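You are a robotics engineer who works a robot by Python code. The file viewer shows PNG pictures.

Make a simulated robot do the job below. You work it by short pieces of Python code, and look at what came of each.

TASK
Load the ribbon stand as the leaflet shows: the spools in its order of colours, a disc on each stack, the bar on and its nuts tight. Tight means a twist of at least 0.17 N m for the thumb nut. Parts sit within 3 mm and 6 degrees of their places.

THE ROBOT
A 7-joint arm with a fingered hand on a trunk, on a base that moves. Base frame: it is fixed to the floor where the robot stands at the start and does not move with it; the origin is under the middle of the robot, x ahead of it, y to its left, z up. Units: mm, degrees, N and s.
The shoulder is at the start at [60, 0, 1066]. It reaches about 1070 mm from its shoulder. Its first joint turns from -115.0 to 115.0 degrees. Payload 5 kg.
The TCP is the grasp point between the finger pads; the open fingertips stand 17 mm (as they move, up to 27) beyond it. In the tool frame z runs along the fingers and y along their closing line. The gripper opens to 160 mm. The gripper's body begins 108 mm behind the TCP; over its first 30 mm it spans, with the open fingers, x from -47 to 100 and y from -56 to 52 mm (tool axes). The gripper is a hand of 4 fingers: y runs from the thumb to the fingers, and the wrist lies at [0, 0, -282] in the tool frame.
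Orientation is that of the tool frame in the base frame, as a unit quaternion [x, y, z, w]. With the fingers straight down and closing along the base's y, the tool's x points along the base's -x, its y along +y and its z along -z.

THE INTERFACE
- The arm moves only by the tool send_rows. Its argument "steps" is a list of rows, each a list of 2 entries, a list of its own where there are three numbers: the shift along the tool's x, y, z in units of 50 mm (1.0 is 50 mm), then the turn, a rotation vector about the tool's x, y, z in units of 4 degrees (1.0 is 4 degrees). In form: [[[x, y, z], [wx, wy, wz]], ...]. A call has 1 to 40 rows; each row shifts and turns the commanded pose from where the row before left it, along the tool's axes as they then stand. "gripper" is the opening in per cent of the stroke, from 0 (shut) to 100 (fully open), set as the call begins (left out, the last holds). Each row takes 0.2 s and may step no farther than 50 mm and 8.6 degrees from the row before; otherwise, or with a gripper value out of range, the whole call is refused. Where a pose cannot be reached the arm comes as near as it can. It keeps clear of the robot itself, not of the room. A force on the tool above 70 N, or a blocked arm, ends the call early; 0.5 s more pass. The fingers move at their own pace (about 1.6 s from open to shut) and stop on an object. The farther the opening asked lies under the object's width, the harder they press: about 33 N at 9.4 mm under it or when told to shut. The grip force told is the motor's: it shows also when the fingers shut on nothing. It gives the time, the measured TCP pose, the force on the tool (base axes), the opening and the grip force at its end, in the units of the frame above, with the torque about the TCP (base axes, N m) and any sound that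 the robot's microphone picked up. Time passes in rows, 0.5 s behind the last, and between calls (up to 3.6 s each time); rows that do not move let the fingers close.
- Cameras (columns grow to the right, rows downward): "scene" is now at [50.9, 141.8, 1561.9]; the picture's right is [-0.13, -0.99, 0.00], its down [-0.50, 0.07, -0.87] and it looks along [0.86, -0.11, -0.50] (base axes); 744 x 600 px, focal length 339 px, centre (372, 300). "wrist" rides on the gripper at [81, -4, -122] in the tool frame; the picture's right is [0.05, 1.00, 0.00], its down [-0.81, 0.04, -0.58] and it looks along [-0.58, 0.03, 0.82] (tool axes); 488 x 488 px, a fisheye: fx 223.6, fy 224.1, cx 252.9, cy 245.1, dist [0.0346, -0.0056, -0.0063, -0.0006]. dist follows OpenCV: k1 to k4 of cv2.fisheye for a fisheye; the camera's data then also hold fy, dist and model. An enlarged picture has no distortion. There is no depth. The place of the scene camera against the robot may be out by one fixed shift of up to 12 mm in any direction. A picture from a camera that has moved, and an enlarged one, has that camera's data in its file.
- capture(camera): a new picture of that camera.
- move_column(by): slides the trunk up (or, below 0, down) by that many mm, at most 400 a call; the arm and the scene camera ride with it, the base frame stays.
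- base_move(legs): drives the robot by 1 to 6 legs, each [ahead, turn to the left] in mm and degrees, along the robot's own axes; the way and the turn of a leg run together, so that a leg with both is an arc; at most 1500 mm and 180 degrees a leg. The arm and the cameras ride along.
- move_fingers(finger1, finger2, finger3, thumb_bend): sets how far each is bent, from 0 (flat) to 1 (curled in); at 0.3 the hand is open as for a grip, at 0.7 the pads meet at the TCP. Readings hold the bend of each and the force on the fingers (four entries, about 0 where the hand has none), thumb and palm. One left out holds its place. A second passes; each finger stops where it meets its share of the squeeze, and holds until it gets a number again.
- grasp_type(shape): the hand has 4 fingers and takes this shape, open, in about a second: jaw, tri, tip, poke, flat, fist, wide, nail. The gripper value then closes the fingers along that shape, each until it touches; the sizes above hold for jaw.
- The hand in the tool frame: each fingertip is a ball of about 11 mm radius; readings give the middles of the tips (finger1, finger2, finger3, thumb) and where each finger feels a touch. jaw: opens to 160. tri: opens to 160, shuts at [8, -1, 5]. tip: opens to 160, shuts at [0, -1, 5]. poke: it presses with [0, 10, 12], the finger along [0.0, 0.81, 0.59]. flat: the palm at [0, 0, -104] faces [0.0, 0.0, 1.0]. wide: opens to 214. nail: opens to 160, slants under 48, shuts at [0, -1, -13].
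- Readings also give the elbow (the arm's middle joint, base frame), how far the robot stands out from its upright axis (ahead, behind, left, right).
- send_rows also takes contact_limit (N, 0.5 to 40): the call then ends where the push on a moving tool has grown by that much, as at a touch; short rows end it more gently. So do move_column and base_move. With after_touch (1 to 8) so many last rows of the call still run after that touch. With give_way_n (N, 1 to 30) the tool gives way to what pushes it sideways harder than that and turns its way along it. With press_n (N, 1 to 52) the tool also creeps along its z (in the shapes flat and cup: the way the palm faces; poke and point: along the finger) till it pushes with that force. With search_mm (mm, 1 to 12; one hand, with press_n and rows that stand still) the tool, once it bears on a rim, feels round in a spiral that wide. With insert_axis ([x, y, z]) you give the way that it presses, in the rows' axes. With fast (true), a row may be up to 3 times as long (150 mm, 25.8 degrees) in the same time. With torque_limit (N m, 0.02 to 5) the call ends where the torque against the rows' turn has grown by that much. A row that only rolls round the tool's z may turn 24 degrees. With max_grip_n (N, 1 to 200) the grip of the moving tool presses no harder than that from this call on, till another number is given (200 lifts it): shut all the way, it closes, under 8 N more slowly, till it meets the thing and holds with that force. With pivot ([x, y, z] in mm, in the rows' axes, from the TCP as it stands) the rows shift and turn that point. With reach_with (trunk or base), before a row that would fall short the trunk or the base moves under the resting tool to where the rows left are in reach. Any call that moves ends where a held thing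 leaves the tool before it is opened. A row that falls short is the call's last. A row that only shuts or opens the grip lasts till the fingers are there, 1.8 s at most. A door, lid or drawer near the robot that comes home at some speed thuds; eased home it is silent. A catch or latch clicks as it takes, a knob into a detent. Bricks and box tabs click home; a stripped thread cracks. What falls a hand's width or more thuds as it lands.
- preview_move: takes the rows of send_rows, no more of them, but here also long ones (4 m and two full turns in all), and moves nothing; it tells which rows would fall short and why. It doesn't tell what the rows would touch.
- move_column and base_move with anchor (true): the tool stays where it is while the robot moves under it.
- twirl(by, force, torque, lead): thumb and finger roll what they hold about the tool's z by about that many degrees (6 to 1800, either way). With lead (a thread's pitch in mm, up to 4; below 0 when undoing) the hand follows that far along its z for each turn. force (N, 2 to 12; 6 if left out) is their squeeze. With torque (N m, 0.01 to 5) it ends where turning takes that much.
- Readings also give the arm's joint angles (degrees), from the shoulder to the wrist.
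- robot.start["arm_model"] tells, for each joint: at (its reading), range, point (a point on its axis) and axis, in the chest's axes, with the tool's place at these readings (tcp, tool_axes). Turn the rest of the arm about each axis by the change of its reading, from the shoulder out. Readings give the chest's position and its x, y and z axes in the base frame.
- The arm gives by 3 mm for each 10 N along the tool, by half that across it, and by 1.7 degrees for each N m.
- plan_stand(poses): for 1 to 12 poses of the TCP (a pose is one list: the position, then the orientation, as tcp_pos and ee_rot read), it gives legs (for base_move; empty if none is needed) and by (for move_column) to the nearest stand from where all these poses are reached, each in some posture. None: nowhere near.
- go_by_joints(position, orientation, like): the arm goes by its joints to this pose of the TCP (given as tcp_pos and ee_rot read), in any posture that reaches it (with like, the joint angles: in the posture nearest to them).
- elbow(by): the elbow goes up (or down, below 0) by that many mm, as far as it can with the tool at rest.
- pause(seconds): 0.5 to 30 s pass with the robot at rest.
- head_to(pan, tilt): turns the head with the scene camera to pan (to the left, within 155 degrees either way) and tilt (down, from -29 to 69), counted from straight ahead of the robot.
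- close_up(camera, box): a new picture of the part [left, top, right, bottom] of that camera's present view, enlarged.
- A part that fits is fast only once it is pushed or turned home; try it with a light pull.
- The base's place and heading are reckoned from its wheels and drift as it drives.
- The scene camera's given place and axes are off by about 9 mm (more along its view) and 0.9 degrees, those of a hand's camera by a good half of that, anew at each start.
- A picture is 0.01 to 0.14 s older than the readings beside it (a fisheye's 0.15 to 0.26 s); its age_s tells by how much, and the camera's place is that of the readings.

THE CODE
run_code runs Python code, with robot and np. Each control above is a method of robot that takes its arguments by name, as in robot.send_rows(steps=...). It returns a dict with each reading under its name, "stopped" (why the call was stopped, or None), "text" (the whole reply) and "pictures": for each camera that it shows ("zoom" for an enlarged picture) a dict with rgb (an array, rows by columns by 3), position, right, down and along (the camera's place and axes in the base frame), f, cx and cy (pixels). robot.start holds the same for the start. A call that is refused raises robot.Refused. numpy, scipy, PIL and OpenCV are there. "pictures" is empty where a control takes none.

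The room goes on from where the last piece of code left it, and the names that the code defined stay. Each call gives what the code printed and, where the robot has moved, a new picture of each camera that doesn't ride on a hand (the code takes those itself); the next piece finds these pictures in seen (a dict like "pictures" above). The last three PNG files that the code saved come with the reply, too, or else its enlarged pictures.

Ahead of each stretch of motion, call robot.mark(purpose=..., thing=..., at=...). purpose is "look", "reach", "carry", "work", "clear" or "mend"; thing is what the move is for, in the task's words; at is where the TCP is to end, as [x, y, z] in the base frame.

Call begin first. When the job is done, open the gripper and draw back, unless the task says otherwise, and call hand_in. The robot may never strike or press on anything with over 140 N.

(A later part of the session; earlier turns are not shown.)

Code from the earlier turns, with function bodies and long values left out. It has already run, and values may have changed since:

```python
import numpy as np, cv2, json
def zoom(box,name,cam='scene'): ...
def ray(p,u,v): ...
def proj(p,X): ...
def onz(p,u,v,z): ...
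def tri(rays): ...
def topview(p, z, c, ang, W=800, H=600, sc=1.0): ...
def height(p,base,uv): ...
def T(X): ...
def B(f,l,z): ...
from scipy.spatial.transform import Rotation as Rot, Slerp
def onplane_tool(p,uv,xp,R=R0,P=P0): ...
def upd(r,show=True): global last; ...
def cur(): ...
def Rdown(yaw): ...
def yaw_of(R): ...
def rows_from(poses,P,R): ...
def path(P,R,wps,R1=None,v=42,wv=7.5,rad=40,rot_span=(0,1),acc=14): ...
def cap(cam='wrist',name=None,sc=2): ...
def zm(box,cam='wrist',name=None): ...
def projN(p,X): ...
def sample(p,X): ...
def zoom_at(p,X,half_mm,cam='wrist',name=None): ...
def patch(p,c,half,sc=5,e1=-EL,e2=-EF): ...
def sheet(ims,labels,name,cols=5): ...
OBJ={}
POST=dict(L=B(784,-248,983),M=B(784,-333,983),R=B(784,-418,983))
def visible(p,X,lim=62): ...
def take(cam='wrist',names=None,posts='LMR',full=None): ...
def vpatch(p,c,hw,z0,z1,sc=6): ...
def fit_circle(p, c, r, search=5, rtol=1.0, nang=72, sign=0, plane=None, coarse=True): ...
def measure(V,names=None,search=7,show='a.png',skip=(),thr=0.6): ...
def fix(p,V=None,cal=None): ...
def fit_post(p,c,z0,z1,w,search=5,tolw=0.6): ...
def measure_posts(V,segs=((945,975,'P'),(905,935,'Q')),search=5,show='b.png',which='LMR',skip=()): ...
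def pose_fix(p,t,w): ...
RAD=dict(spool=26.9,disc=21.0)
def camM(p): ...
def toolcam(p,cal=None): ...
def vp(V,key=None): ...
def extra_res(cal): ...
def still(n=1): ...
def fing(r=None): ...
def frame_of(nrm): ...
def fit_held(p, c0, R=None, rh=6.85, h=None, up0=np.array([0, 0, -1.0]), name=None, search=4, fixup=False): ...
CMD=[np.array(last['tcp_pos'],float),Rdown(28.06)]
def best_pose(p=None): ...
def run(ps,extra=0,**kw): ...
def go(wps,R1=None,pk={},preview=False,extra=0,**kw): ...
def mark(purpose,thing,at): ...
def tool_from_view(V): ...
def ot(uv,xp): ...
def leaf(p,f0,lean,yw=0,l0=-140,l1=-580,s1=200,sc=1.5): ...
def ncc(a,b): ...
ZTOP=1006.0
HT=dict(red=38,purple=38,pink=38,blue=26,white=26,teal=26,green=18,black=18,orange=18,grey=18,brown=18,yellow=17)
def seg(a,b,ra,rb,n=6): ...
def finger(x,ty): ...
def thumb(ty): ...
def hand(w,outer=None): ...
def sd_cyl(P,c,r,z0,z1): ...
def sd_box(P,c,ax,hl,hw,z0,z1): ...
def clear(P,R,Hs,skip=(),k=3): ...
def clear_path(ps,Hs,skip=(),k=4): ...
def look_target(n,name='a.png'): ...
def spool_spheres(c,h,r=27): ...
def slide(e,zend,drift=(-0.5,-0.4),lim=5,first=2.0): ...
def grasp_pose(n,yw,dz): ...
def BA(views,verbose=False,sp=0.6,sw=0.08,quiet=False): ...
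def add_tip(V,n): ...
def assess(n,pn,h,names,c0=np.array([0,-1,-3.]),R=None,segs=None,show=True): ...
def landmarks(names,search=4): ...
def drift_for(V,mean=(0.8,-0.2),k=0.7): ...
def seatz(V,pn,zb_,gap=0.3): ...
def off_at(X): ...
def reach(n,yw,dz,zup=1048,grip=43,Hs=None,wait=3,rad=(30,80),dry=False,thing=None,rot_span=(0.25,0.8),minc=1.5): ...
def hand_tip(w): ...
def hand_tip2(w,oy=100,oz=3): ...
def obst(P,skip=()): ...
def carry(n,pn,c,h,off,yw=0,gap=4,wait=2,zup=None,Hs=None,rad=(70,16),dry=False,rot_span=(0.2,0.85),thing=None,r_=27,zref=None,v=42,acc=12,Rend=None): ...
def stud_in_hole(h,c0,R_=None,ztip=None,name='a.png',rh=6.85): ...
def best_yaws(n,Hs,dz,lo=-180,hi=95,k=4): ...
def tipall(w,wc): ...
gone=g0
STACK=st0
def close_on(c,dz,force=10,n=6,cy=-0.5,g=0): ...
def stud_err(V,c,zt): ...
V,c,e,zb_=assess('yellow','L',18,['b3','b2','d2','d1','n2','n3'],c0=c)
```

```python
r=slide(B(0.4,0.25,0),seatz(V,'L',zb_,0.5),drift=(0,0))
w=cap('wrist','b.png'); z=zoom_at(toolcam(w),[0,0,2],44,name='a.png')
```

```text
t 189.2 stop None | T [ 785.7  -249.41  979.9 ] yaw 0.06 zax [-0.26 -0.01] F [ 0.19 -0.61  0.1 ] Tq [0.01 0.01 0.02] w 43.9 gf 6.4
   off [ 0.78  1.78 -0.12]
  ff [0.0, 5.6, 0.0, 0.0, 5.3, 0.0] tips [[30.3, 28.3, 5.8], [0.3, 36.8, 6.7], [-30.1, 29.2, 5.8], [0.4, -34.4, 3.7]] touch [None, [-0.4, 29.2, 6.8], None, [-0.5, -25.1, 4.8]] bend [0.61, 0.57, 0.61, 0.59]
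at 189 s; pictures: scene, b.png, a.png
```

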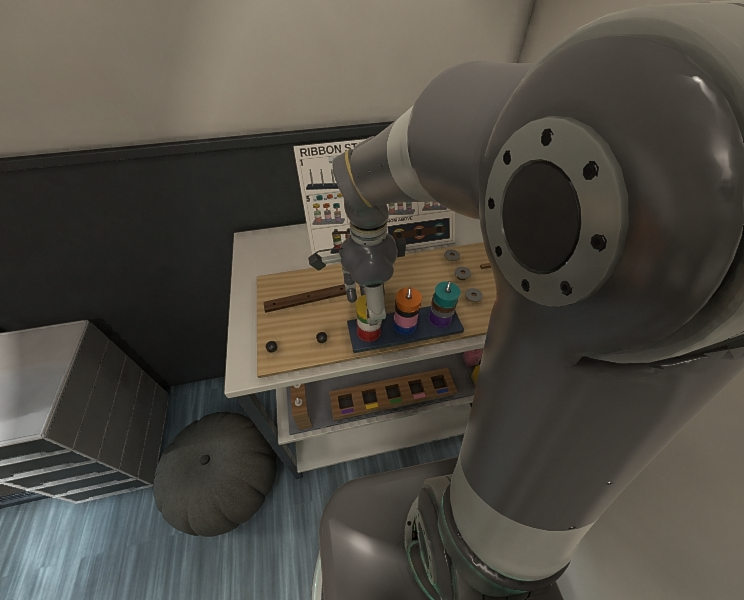

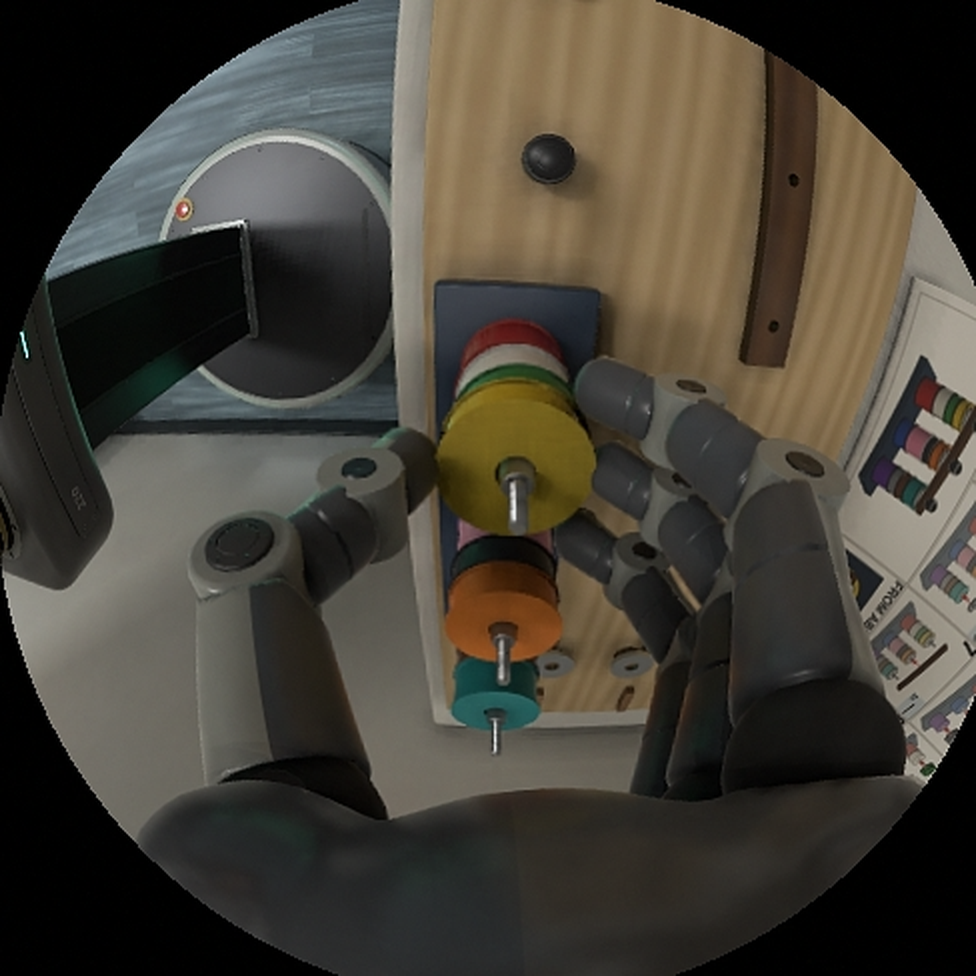

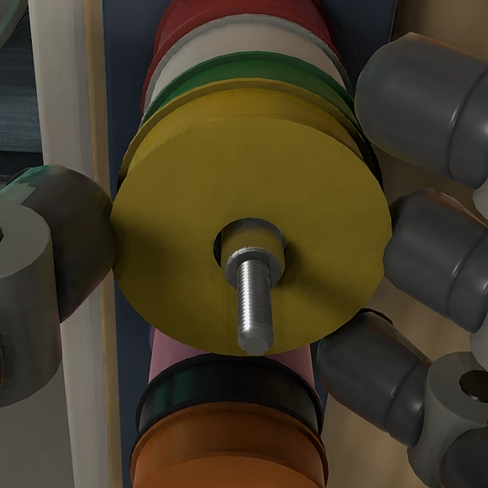

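```python
STACK['L']+=18; ZSH=984.6
g0=set(gone)
for n in ('d3','d2','d1'):
    X=OBJ[n]['X']; print(n,[(yw,clear(X+Rdown(yw)[:,1]+[0,0,4.5],Rdown(yw),np.r_[hand(53),hand(40,22)],(n,'board'),1)[0]) for yw in range(-40,50,10)]); gone.add(n)
gone=g0
X=OBJ['n3']['X']
for tilt in (0,):
    print('n3',[(yw,clear(X+Rdown(yw)[:,1]+[0,0,1],Rdown(yw),tipall(34,23),('n3','board','bar'),2)) for yw in range(-90,95,10)])
```

```text
d3 [(-40, (-3.1, 'd2')), (-30, (-2.3, 'd2')), (-20, (1.9, 'd2')), (-10, (5.5, 'd2')), (0, (4.8, 'd2')), (10, (5.2, 'd2')), (20, (-0.6, 'd2')), (30, (-3.1, 'd2')), (40, (-2.3, 'd2'))]
d2 [(-40, (-9.2, 'd1')), (-30, (-8.7, 'd1')), (-20, (-5.2, 'd1')), (-10, (-0.5, 'd1')), (0, (-2.3, 'd1')), (10, (-1.6, 'd1')), (20, (-3.8, 'd1')), (30, (-7.1, 'd1')), (40, (-9.5, 'd1'))]
d1 [(-40, (6.7, 'leaflet')), (-30, (7.1, 'leaflet')), (-20, (8.5, 'leaflet')), (-10, (10.7, 'leaflet')), (0, (14.3, 'leaflet')), (10, (10.7, 'leaflet')), (20, (8.5, 'leaflet')), (30, (7.1, 'leaflet')), (40, (6.7, 'leaflet'))]
n3 [(-90, [(-14.3, 'base'), (-4.8, 'stackM')]), (-80, [(2.2, 'base'), (4.7, 'stackL')]), (-70, [(3.1, 'base'), (4.7, 'stackL')]), (-60, [(-1.6, 'base'), (0.7, 'postL')]), (-50, [(-5.6, 'postL'), (-5.5, 'base')]), (-40, [(-11.8, 'stackL'), (-8.0, 'base')]), (-30, [(-22.4, 'stackL'), (-10.6, 'base')]), (-20, [(-32.4, 'stackL'), (-12.7, 'base')]), (-10, [(-37.7, 'stackL'), (-16.2, 'postL')]), (0, [(-31.3, 'stackL'), (-14.4, 'base')]), (10, [(-21.1, 'stackL'), (-14.0, 'base')]), (20, [(-12.7, 'base'), (-10.5, 'stackL')]), (30, [(-10.6, 'base'), (-5.6, 'postL')]), (40, [(-8.0, 'base'), (-6.3, 'stackM')]), (50, [(-7.2, 'stackM'), (-5.5, 'base')]), (60, [(-3.5, 'stackM'), (-1.6, 'base')]), (70, [(-4.3, 'postL'), (3.1, 'base')]), (80, [(-5.4, 'postL'), (4.7, 'stackL')]), (90, [(-4.6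, 'postL'), (4.7, 'stackL')])]
at 189 s; pictures: none, as the robot has not moved
```

```python
for n in('d1','d2','d3'): HT[n]=5
def look_target(n,name='a.png'):
    w=cap('wrist','b.png' if name else None); z=zoom_at(toolcam(w),[0,0,4],44 if HT[n]>6 else 36); P,R=cur()
    c,nn=fit_held(toolcam(z),R.T@(OBJ[n]['X']-P),h=HT[n],name=name,R=RAD['disc'] if HT[n]<6 else None); return c,nn
def reach2(n,yw,dz,grip,release=43,thing=None,Hs=None,zup=1045,rad=(25,70),rot_span=(0.25,0.8),minc=1.2):
    # release opening first (while rising), then the narrower opening on the way
    G,R=grasp_pose(n,yw,dz); P=CMD[0]
    ps=path(P,CMD[1],[[P[0],P[1],zup],[G[0],G[1],zup],G+[0,0,2]],R,rad=list(rad),rot_span=rot_span,acc=12,wv=8.4)+[(G,R)]
    Hs=hand(grip*1.6) if Hs is None else Hs
    cl=clear_path([(p+off_at(p)*[0,0,1],r_) for p,r_ in ps if p[2]<975 or np.linalg.norm((p-P)[:2])>3],Hs); print('clear',cl,len(ps)); assert cl[0][0]>minc
    mark('reach',thing,G)
    return run([(CMD[0].copy(),CMD[1].copy())]*2+ps,extra=1,gripper=grip)
print(clear(OBJ['d1']['X']+[0,1,5],Rdown(0),hand(64),('d1','board')))
r=reach2('d1',0,-7.5,40,thing='disc'); fing()
c,nn=look_target('d1')
```

```text
[(-6.3, 'd2'), (11.3, 'leaflet'), (50.2, 'block0')]
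clear [(-6.5, 'd2'), (3.4, 'board'), (10.0, 'd1'), (10.7, 'stackL')] 17
Traceback (most recent call last):
  File "code93", line 15, in <module>
    r=reach2('d1',0,-7.5,40,thing='disc'); fing()
  File "code93", line 11, in reach2
    cl=clear_path([(p+off_at(p)*[0,0,1],r_) for p,r_ in ps if p[2]<975 or np.linalg.norm((p-P)[:2])>3],Hs); print('clear',cl,len(ps)); assert cl[0][0]>minc
                                                                                                                                              ^^^^^^^^^^^^^
AssertionError
at 189 s; pictures: none, as the robot has not moved
```

```python
X=OBJ['d1']['X']
for yw in (-70,-60,-50,-40,-30,30,40,50,60): print(yw,clear(X+Rdown(yw)[:,1]+[0,0,4.5],Rdown(yw),np.r_[hand(63),hand(40,22)],('d1','board'),3))
```

```text
-70 [(11.2, 'leaflet'), (26.4, 'd2'), (27.9, 'block0')]
-60 [(7.5, 'leaflet'), (29.2, 'd2'), (33.7, 'block0')]
-50 [(4.9, 'leaflet'), (22.6, 'd2'), (38.2, 'block0')]
-40 [(3.5, 'leaflet'), (15.1, 'd2'), (43.6, 'block0')]
-30 [(3.5, 'leaflet'), (7.9, 'd2'), (49.7, 'block0')]
30 [(3.5, 'leaflet'), (5.0, 'd2'), (28.8, 'block0')]
40 [(3.5, 'leaflet'), (11.9, 'd2'), (24.6, 'block0')]
50 [(4.9, 'leaflet'), (19.3, 'd2'), (23.0, 'block0')]
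60 [(7.5, 'leaflet'), (24.4, 'block0'), (26.6, 'd2')]
at 189 s; pictures: none, as the robot has not moved
```

```python
r=reach2('d1',-65,-7.5,40,thing='disc',rot_span=(0.15,0.8)); fing()
c,nn=look_target('d1')
```

```text
clear [(3.4, 'board'), (10.5, 'd1'), (10.7, 'stackL'), (12.0, 'leaflet')] 17
t 194.3 stop None | T [ 991.8  -530.39  883.7 ] yaw -64.91 zax [-0.34  0.03] F [0.9 0.6 0. ] Tq [-0.04 -0.02  0.01] w 63.7 gf 0.0
   n 20 off [ 0.68  0.36 -0.48] [0.03 0.34 0.09] []
  ff [0.0, 0.0, 0.0, 0.0, 0.1, 0.1] tips [[30.5, 42.6, 6.5], [0.3, 42.7, 7.5], [-30.5, 41.7, 6.7], [-0.3, -44.7, 4.4]] touch None bend [0.54, 0.54, 0.54, 0.54] 
held: c [1.82 0.06 8.5 ] tilt deg [-0.57 -0.38] inl 239 rms 0.033 drh 0.07
at 194 s; pictures: scene, b.png, a.png
```

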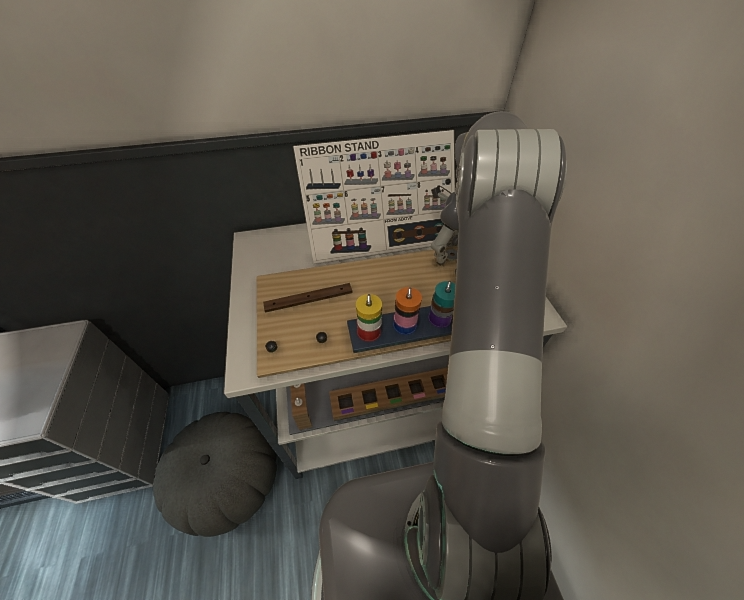

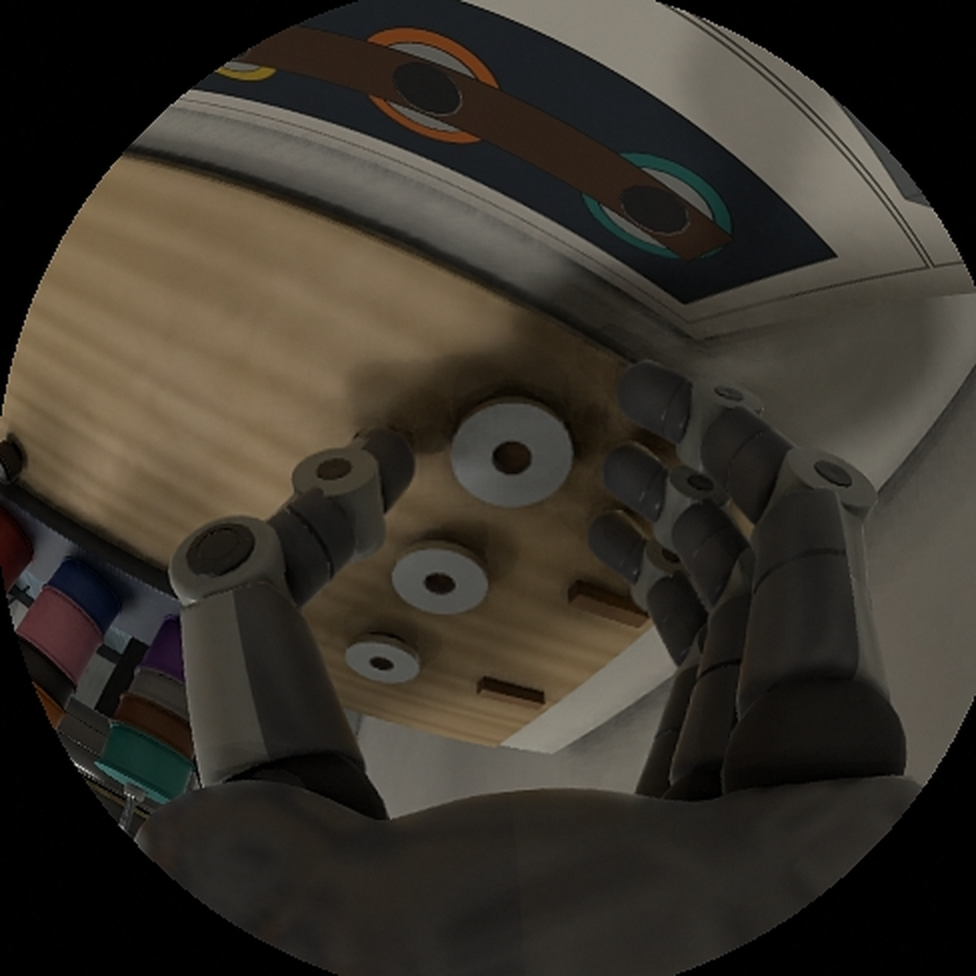

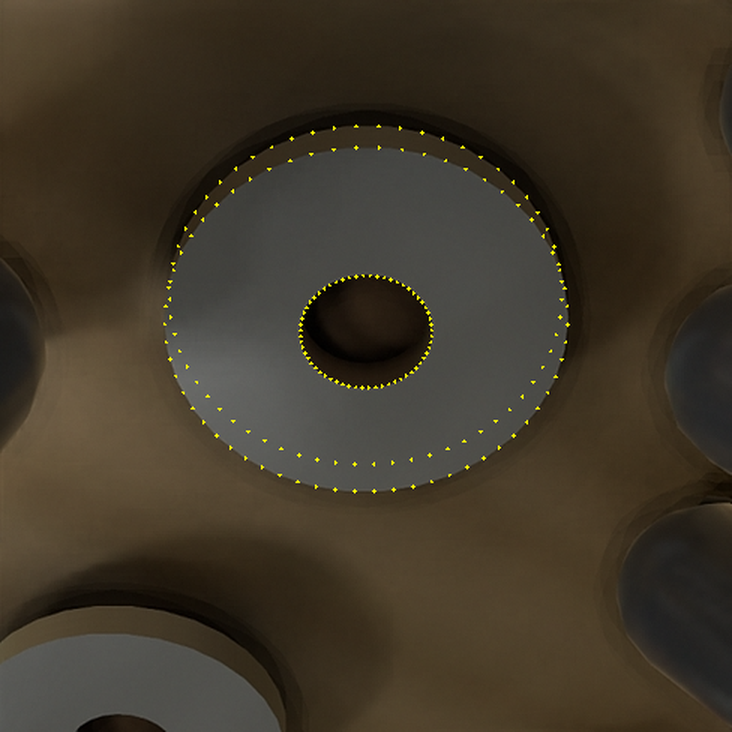

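```python
r=close_on(c,-5.4,n=6,cy=-0.8,g=20,force=9)
c,nn=look_target('d1')
```

```text
t 195.8 stop None | T [ 992.81 -531.21  880.9 ] yaw -64.91 zax [-0.24 -0.1 ] F [0.12 0.53 1.9 ] Tq [-0.06 -0.05 -0.02] w 33.8 gf 8.5
   n 7 off [-0.32 -0.45 -0.18] [-0.1   0.24  0.09] []
  ff [0.0, 6.7, 0.1, 0.0, 5.9, 0.0] tips [[29.5, 25.0, 5.5], [-0.4, 31.1, 6.8], [-29.8, 24.5, 5.1], [0.2, -29.9, 4.3]] touch [None, [1.0, 23.8, 8.9], None, [0.3, -19.2, 5.1]] bend [0.63, 0.6, 0.64, 0.61] 
held: c [0.21 1.17 5.15] tilt deg [-0.4   0.84] inl 206 rms 0.033 drh 0.07
at 196 s; pictures: scene, b.png, a.png
```

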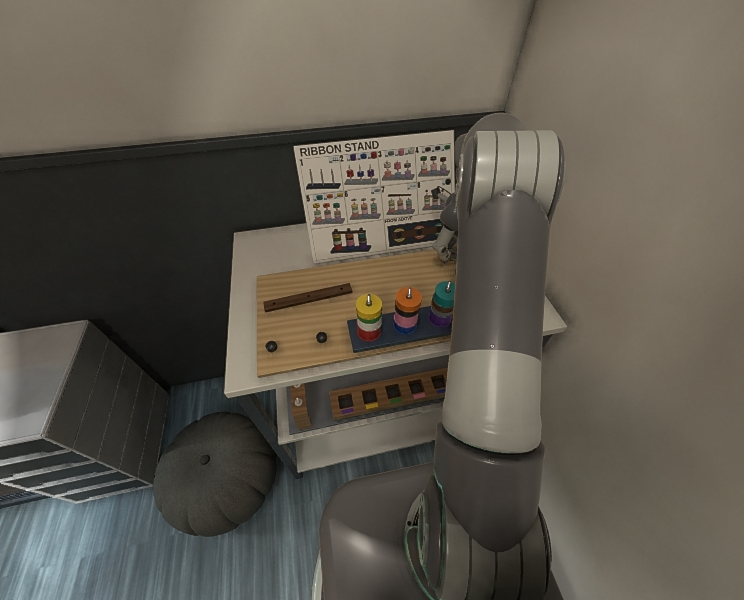

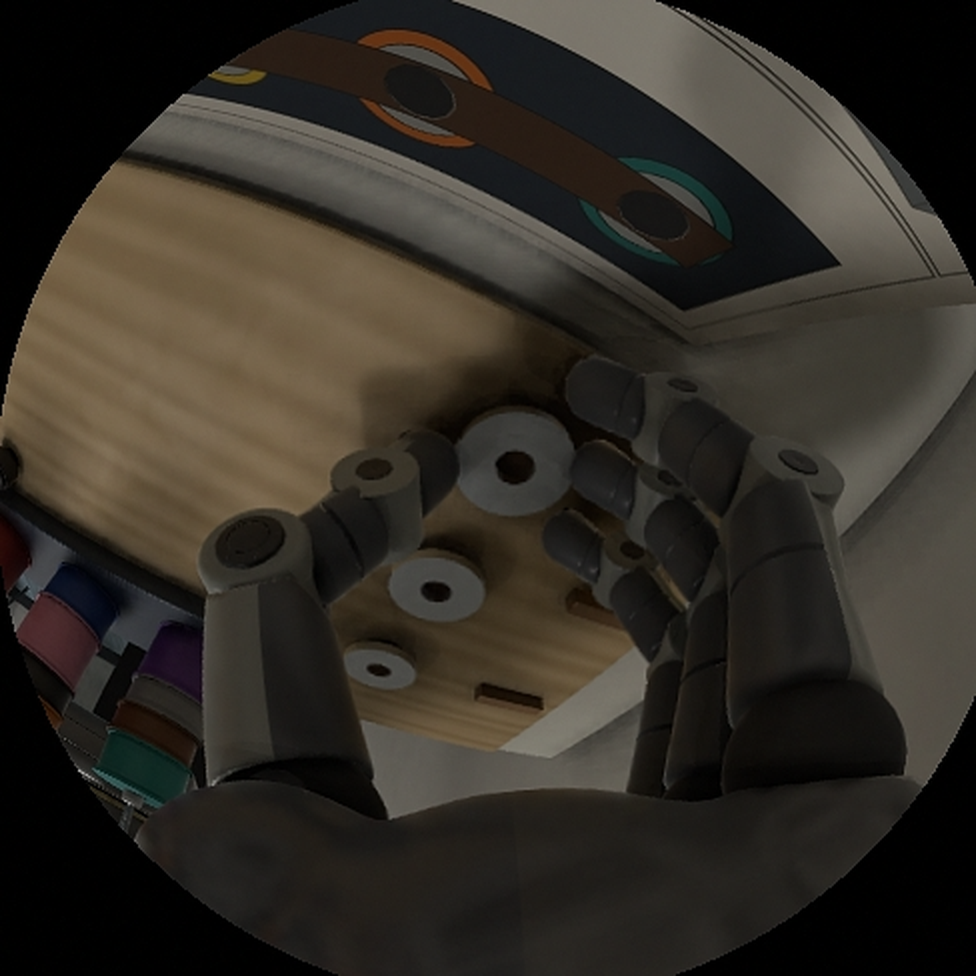

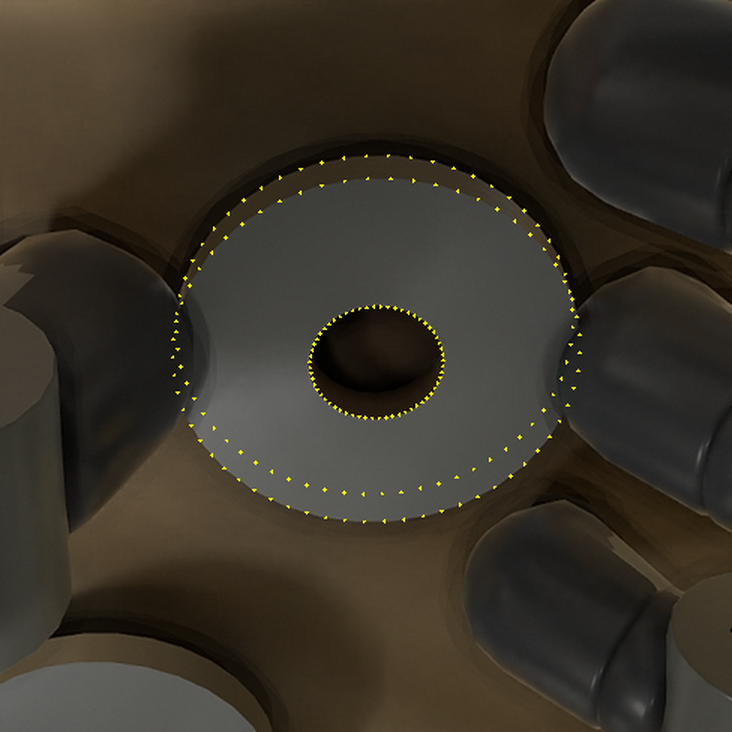

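```python
def assess_disc(n,pn,names,c0):
    V,c,e,zb_=assess(n,pn,5,names,c0=c0,R=RAD['disc'])
    # the stud stands through the hole: find its tip and its foot in the tool frame
    P,Rt=tool_from_view(V); zt=P[2]-ZTOP
    cc=stud_err(V,np.array([c[0],c[1],c[2]]),zt); return V,c,e,zb_
r=carry('d1','R',c*[1,0.7,1],5,B(1.3,0.6,-0.3),gap=4.5,wait=0,Hs=hand(40,24),rad=(70,16),rot_span=(0.15,0.85),r_=21,thing='disc onto the right stack')
V,c,e,zb_=assess_disc('d1','R',['n3','d2','d3'],c)
```

```text
clear [(3.6, 'stackR'), (9.6, 'postR'), (21.8, 'leaflet'), (24.4, 'stackM')]
t 200.1 stop None | T [ 785.07 -420.6   999.3 ] yaw -0.19 zax [-0.2  -0.11] F [ 0.81  0.3  -0.5 ] Tq [-0.01  0.02  0.01] w 34.3 gf 7.5
   n 19 off [-0.25  0.15 -0.25] [-0.11  0.2  -0.19] []
  ff [0.0, 4.8, 0.0, 0.0, 4.4, 0.1] tips [[30.3, 25.0, 6.0], [-0.1, 30.7, 7.0], [-29.8, 24.5, 5.1], [0.2, -29.8, 3.3]] touch [None, [0.6, 21.7, 6.4], None, [0.4, -20.3, 7.4]] bend [0.63, 0.6, 0.64, 0.61] 
tip M [-0.05 -0.15] 1.98 1.0 [-0.15  0.25] False
rms 0.56 cal [-2.56  0.54 -1.36] [-0.16  0.32  0.17] R [26.88 20.92] big [('0 grey R', -4.2), ('pose3', -3.0)] posts [array([ 787.88, -250.13]), array([ 787.69, -335.07]), array([ 787.46, -419.93])]
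held: c [ 0.3  -0.35  6.06] tilt deg [-0.49 -1.28] inl 200 rms 0.044 drh 0.09
seen ['n3'] tool-cmd [-0.19  0.2  -0.29] tool-read [ 0.06  0.06 -0.03]
bottom z 988.2 err f,l [-2.61 -0.28] top err [-2.69 -0.32] tilt [-1.01 -0.39]
stud in tool [ 3.74 -1.85 -6.73] 1.612304043003905 0.6111111111111112 err f,l [ 1.5  -3.44]
at 200 s; pictures: scene, b.png, c.png, a.png
```

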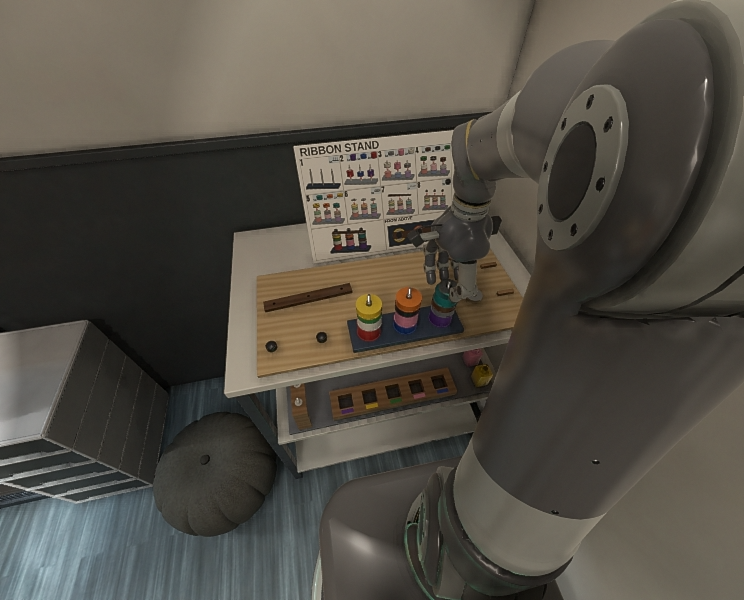

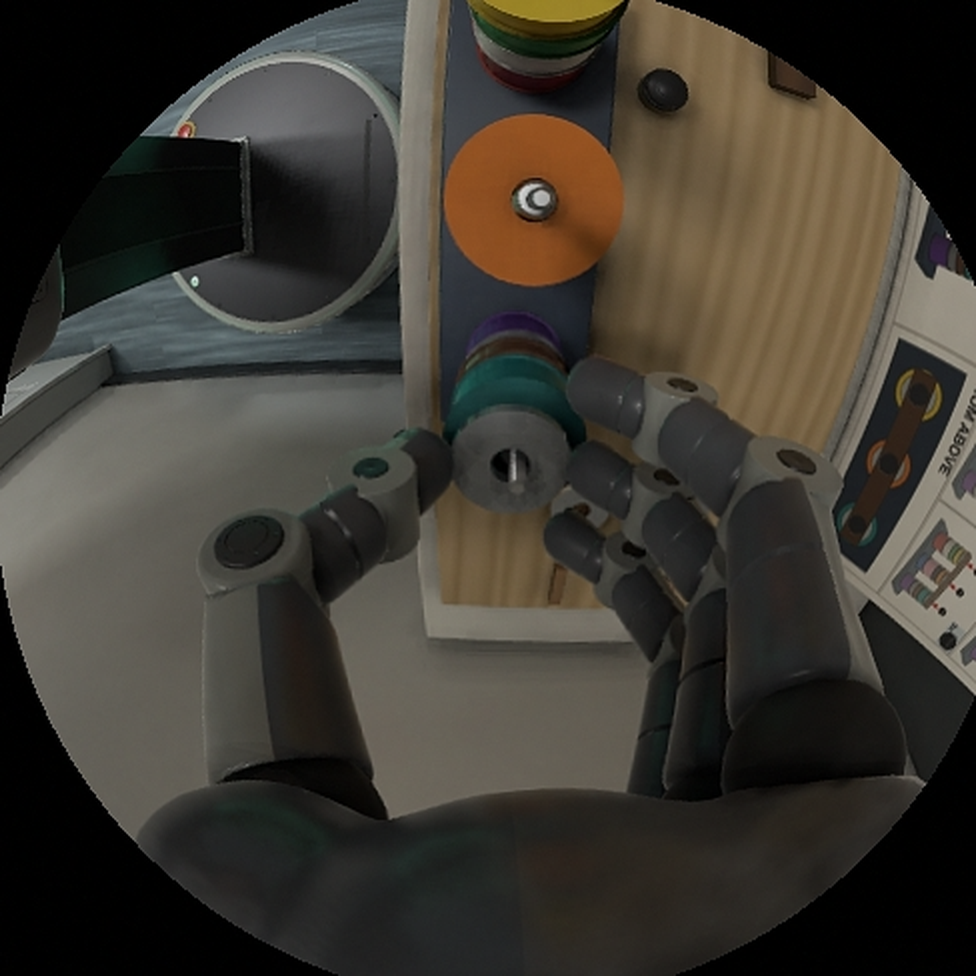

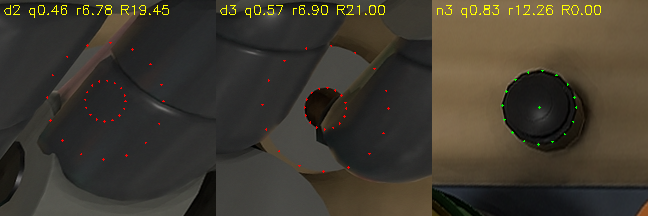

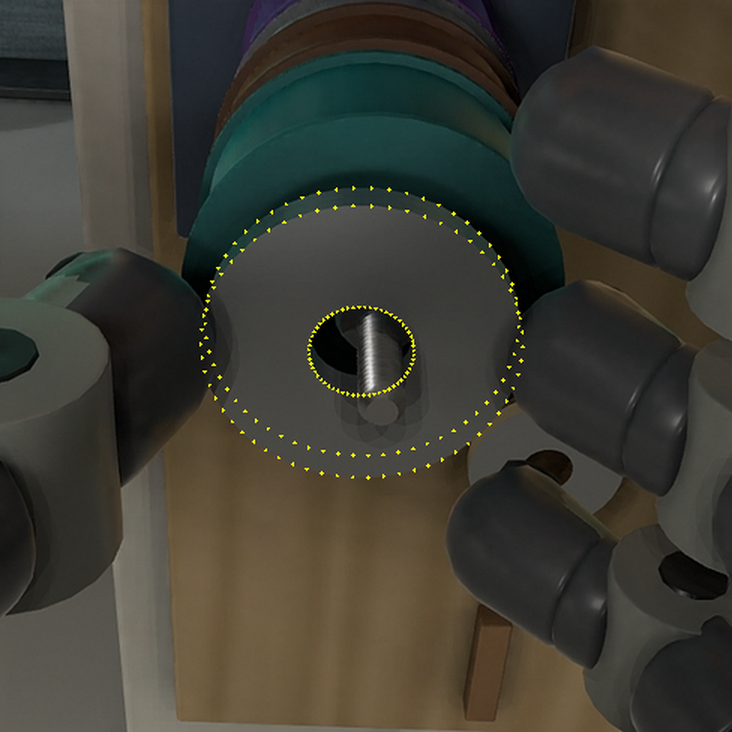

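```python
EX,EY=np.array([1.,0,0]),np.array([0,1.,0])
def tip_tool(w,guess,search=1.2,name=None):
    zz_=toolcam(zoom_at(toolcam(w),guess,10))
    cc,rr,q_,e_=fit_circle(zz_,guess,1.97,search,0.06,plane=(EX,EY))
    im=patch(zz_,guess,8,20,EY,-EX); u=(int(160+(cc[1]-guess[1])*20),int(160-(cc[0]-guess[0])*20)); 
    for t in np.arange(0,6.28,0.5): cv2.circle(im,(int(u[0]+rr*20*np.cos(t)),int(u[1]+rr*20*np.sin(t))),1,(255,255,0),-1)
    return cc,q_,im
def disc_state(pn,c0,name='a.png'):
    w=cap(); z=zoom_at(toolcam(w),[0,0,2],34); c,nn=fit_held(toolcam(z),c0,h=5,R=RAD['disc'],name=name)
    P,Rt=best_pose(w); P[2]=(P[2]+CMD[0][2]-0.1)/2; Rt=CMD[1]@Rot.from_rotvec(CMD[1].T@np.radians(B(-0.05,0.25,0))).as_matrix(); ims=[]
    if pn!='L':
        nb=dict(M='L',R='M')[pn]; g=Rt.T@(np.r_[POST[nb][:2],ZTOP]-P); cn,q_,im=tip_tool(w,g,2.0); ims.append(im); P=P+Rt@(g-cn); print('neighbour',q_,T(Rt@(g-cn))[:2])
    g=Rt.T@(np.r_[POST[pn][:2],ZTOP]-P); co,q2,im=tip_tool(w,g,1.0 if pn!='L' else 1.6); ims.append(im); sheet(ims,['nb','own'][-len(ims):],'c.png')
    e1=Rt@(c-g); e2=Rt@(c-co); print('err by neighbour/reading',T(e1)[:2],'by own tip',T(e2)[:2],q2,'disc bottom z %.1f'%((P+Rt@c)[2]-5))
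    return c,e1,e2,(P+Rt@c)[2]-5
c,e1,e2,zb_=disc_state('R',c)
A=CMD[0]-B(-2.0,-0.3,0); R=CMD[1].copy()
r=run([(A-[0,0,0.7],R),(A-[0,0,2.0],R)],extra=1); fing()
c,e1,e2,zb_=disc_state('R',c)
```

```text
held: c [ 0.35 -0.33  5.91] tilt deg [-0.58 -1.31] inl 201 rms 0.041 drh 0.08
neighbour 1.0 [0.4  0.24]
err by neighbour/reading [-2.24 -0.02] by own tip [-2.36  0.51] 0.7638888888888888 disc bottom z 988.5
t 201.1 stop None | T [ 788.55 -420.31  998.5 ] yaw -0.19 zax [-0.2  -0.11] F [-0.01 -0.72 -0.1 ] Tq [ 0.01  0.02 -0.03] w 34.1 gf 6.1
   n 3 off [1.22 0.14 0.95] [-0.11  0.2  -0.19] []
  ff [0.1, 4.5, 0.0, 0.1, 4.3, 0.0] tips [[29.6, 25.1, 4.8], [-0.1, 30.7, 7.0], [-29.9, 22.9, 5.1], [0.2, -29.8, 3.3]] touch [None, [0.3, 21.1, 6.4], None, [-0.3, -20.0, 6.7]] bend [0.63, 0.6, 0.64, 0.61] 
held: c [0.35 0.75 5.95] tilt deg [-0.55 -1.19] inl 201 rms 0.042 drh 0.08
neighbour 1.0 [ 0.44 -0.09]
err by neighbour/reading [1.84 0.38] by own tip [1.63 1.29] 0.8472222222222222 disc bottom z 986.9
at 201 s; pictures: scene, a.png, c.png
```

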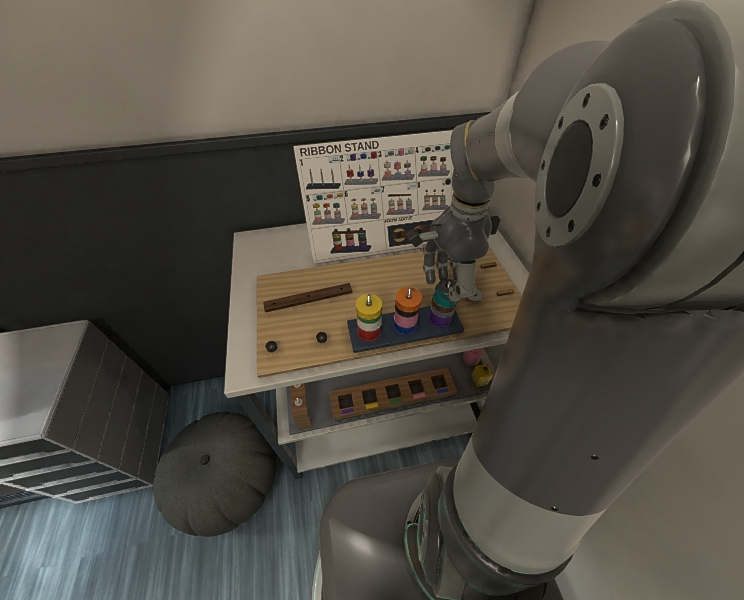

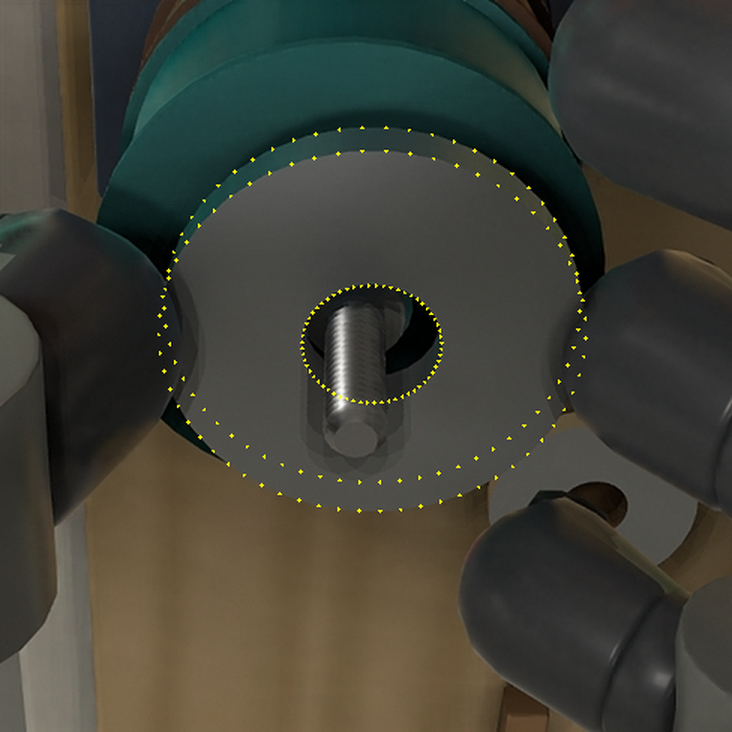

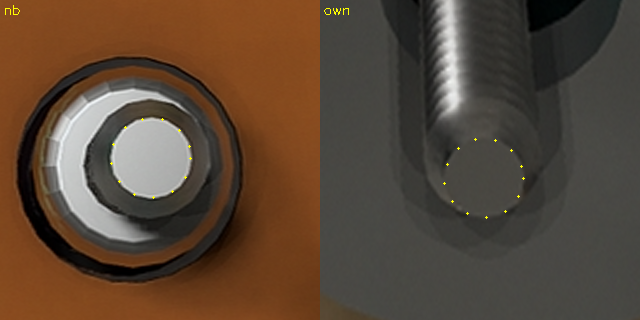

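```python
ZTOP=1005.2
A=CMD[0]-B(1.6,0.4,0); R=CMD[1].copy()
r=run([(A-[0,0,0.5],R),(A-[0,0,1.3],R)],extra=1); fing()
c,e1,e2,zb_=disc_state('R',c)
```

```text
t 202.2 stop None | T [ 786.73 -419.43  997.  ] yaw -0.19 zax [-0.2  -0.11] F [-1.13  0.29 -0.3 ] Tq [-0.   -0.02 -0.01] w 33.4 gf 4.5
   n 3 off [1.   1.42 0.75] [-0.11  0.2  -0.19] []
  ff [0.1, 4.4, 0.0, 0.0, 4.2, 0.0] tips [[30.0, 23.6, 4.2], [-0.1, 30.7, 7.0], [-29.9, 22.9, 5.1], [0.2, -29.8, 3.3]] touch [None, [-0.5, 21.3, 7.4], None, [0.2, -20.1, 7.9]] bend [0.63, 0.6, 0.64, 0.62] 
held: c [0.34 0.78 6.18] tilt deg [-0.53 -1.02] inl 205 rms 0.040 drh 0.08
neighbour 1.0 [0.19 0.07]
err by neighbour/reading [-0.03  0.28] by own tip [-0.2   1.39] 0.7916666666666666 disc bottom z 985.1
at 202 s; pictures: scene, a.png, c.png
```

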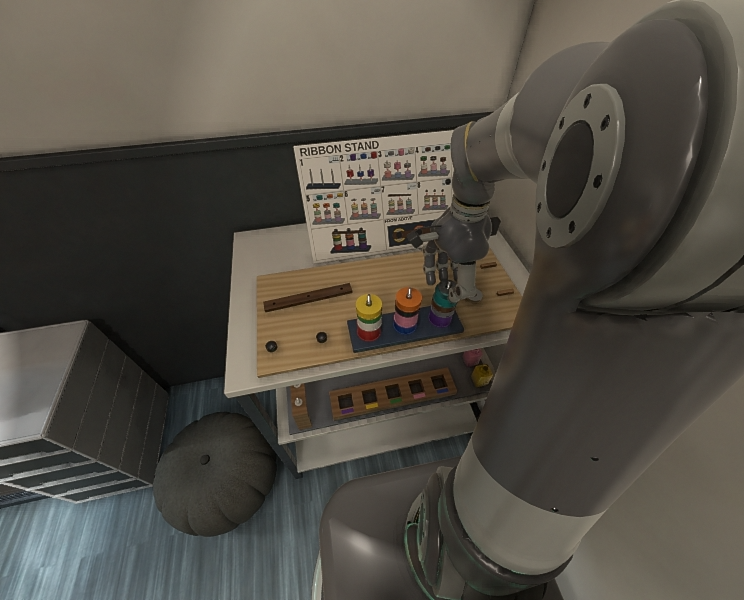

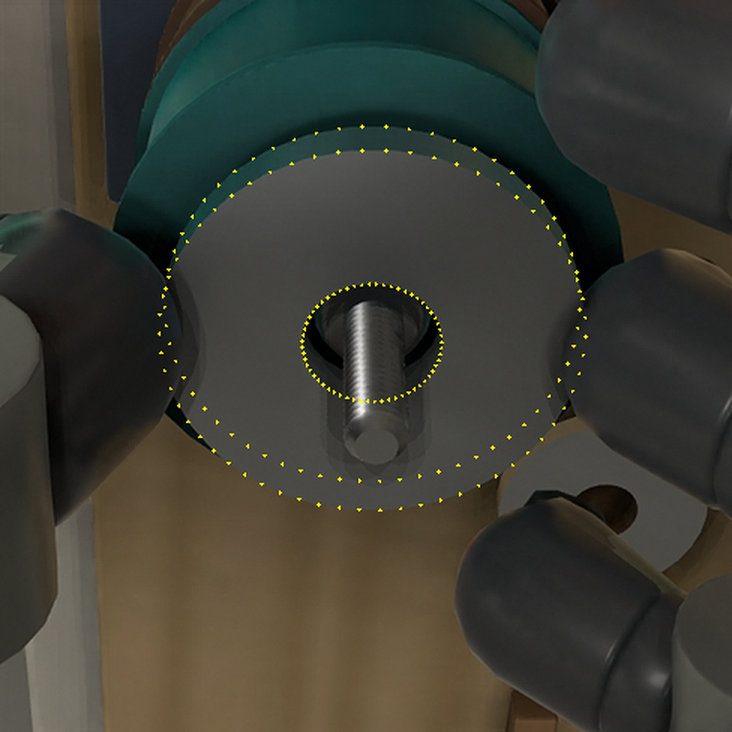

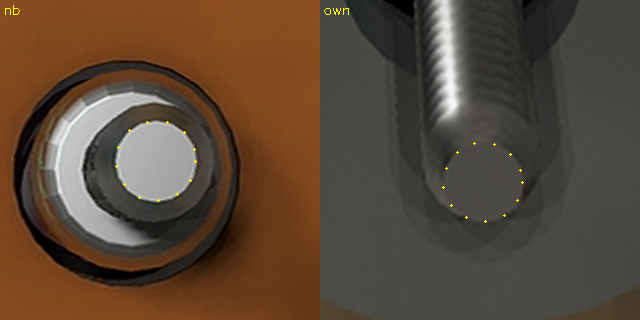

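```python
ZTOP=1006.4
mark('clear','disc on the right stack',CMD[0])
r=run([(CMD[0]-[0,0,0.6],CMD[1].copy())],extra=1,gripper=33); fing()
w=cap('wrist'); z=zoom_at(toolcam(w),[0,0,8],34); c,nn=fit_held(toolcam(z),c+[0,-1,6],h=5,R=RAD['disc'],name='a.png')
```

```text
t 203.5 stop None | T [ 786.75 -419.57  996.9 ] yaw -0.19 zax [-0.2  -0.11] F [ 0.8  -0.07 -0.1 ] Tq [-0.02 -0.01  0.03] w 51.4 gf 0.1
   n 2 off [1.02 1.28 1.25] [-0.11  0.2  -0.19] []
  ff [0.0, 0.1, 0.0, 0.0, 0.0, 0.0] tips [[30.2, 35.6, 6.4], [-0.5, 36.8, 6.2], [-29.4, 35.6, 5.8], [-0.4, -39.1, 3.9]] touch None bend [0.57, 0.56, 0.57, 0.57] 
held: c [ 0.56  0.04 12.49] tilt deg [-0.35 -0.36] inl 229 rms 0.035 drh 0.07
at 204 s; pictures: scene, a.png
```

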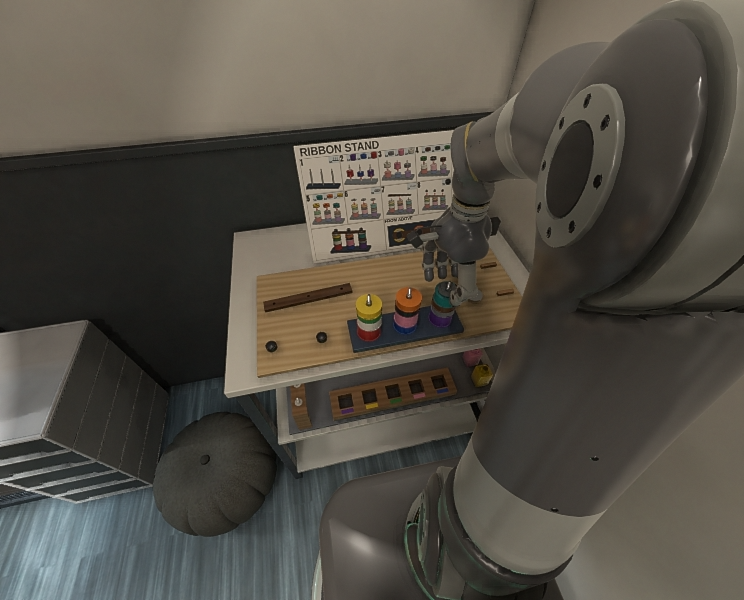

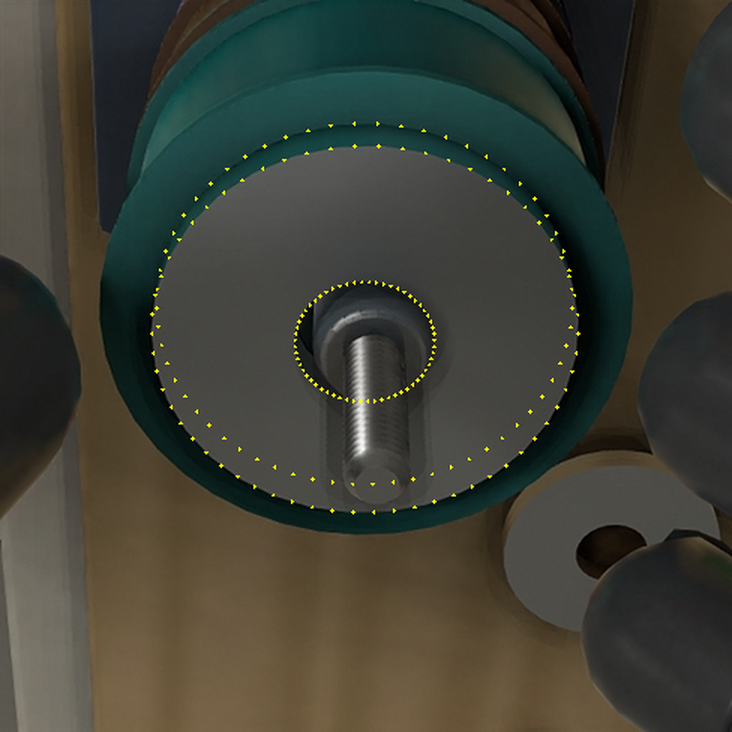

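```python
STACK['R']+=5
def reach3(n,yw,dz,grip,thing,Hs=None,zup=1042,rad=(18,55),rot_span=(0.25,0.8),minc=1.2,wait=0,dry=False):
    G,R=grasp_pose(n,yw,dz); P=CMD[0]
    ps=path(P,CMD[1],[[P[0],P[1],zup],[G[0],G[1],zup],G+[0,0,2]],R,rad=list(rad),rot_span=rot_span,acc=12,wv=8.4)+[(G,R)]
    Hs=hand(grip*1.6) if Hs is None else Hs
    cl=clear_path([(p+off_at(p)*[0,0,1],r_) for p,r_ in ps[1:]],Hs); print('clear',cl,len(ps))
    if dry: return ps
    assert cl[0][0]>minc
    mark('reach',thing,G)
    return run([(CMD[0].copy(),CMD[1].copy())]*wait+ps,extra=1,gripper=grip)
r=reach3('d2',0,-8,33,'disc'); fing()
c,nn=look_target('d2')
```

```text
clear [(3.8, 'board'), (4.5, 'd2'), (6.5, 'd3'), (8.1, 'stackR')] 12
t 206.2 stop None | T [ 920.78 -531.09  881.3 ] yaw -0.09 zax [-0.36 -0.06] F [-0.31 -0.63 -0.7 ] Tq [ 0.    0.   -0.01] w 51.8 gf 0.0
   n 13 off [ 0.04  1.61 -2.78] [-0.06  0.36 -0.09] []
  ff [0.0, 0.0, 0.0, 0.1, 0.0, 0.1] tips [[31.1, 36.5, 5.8], [-0.5, 36.8, 6.2], [-29.9, 36.6, 6.6], [-0.4, -39.1, 3.9]] touch None bend [0.57, 0.56, 0.57, 0.57] 
held: c [-1.37  1.96  8.31] tilt deg [-0.34 -0.39] inl 239 rms 0.031 drh 0.07
at 206 s; pictures: scene, b.png, a.png
```

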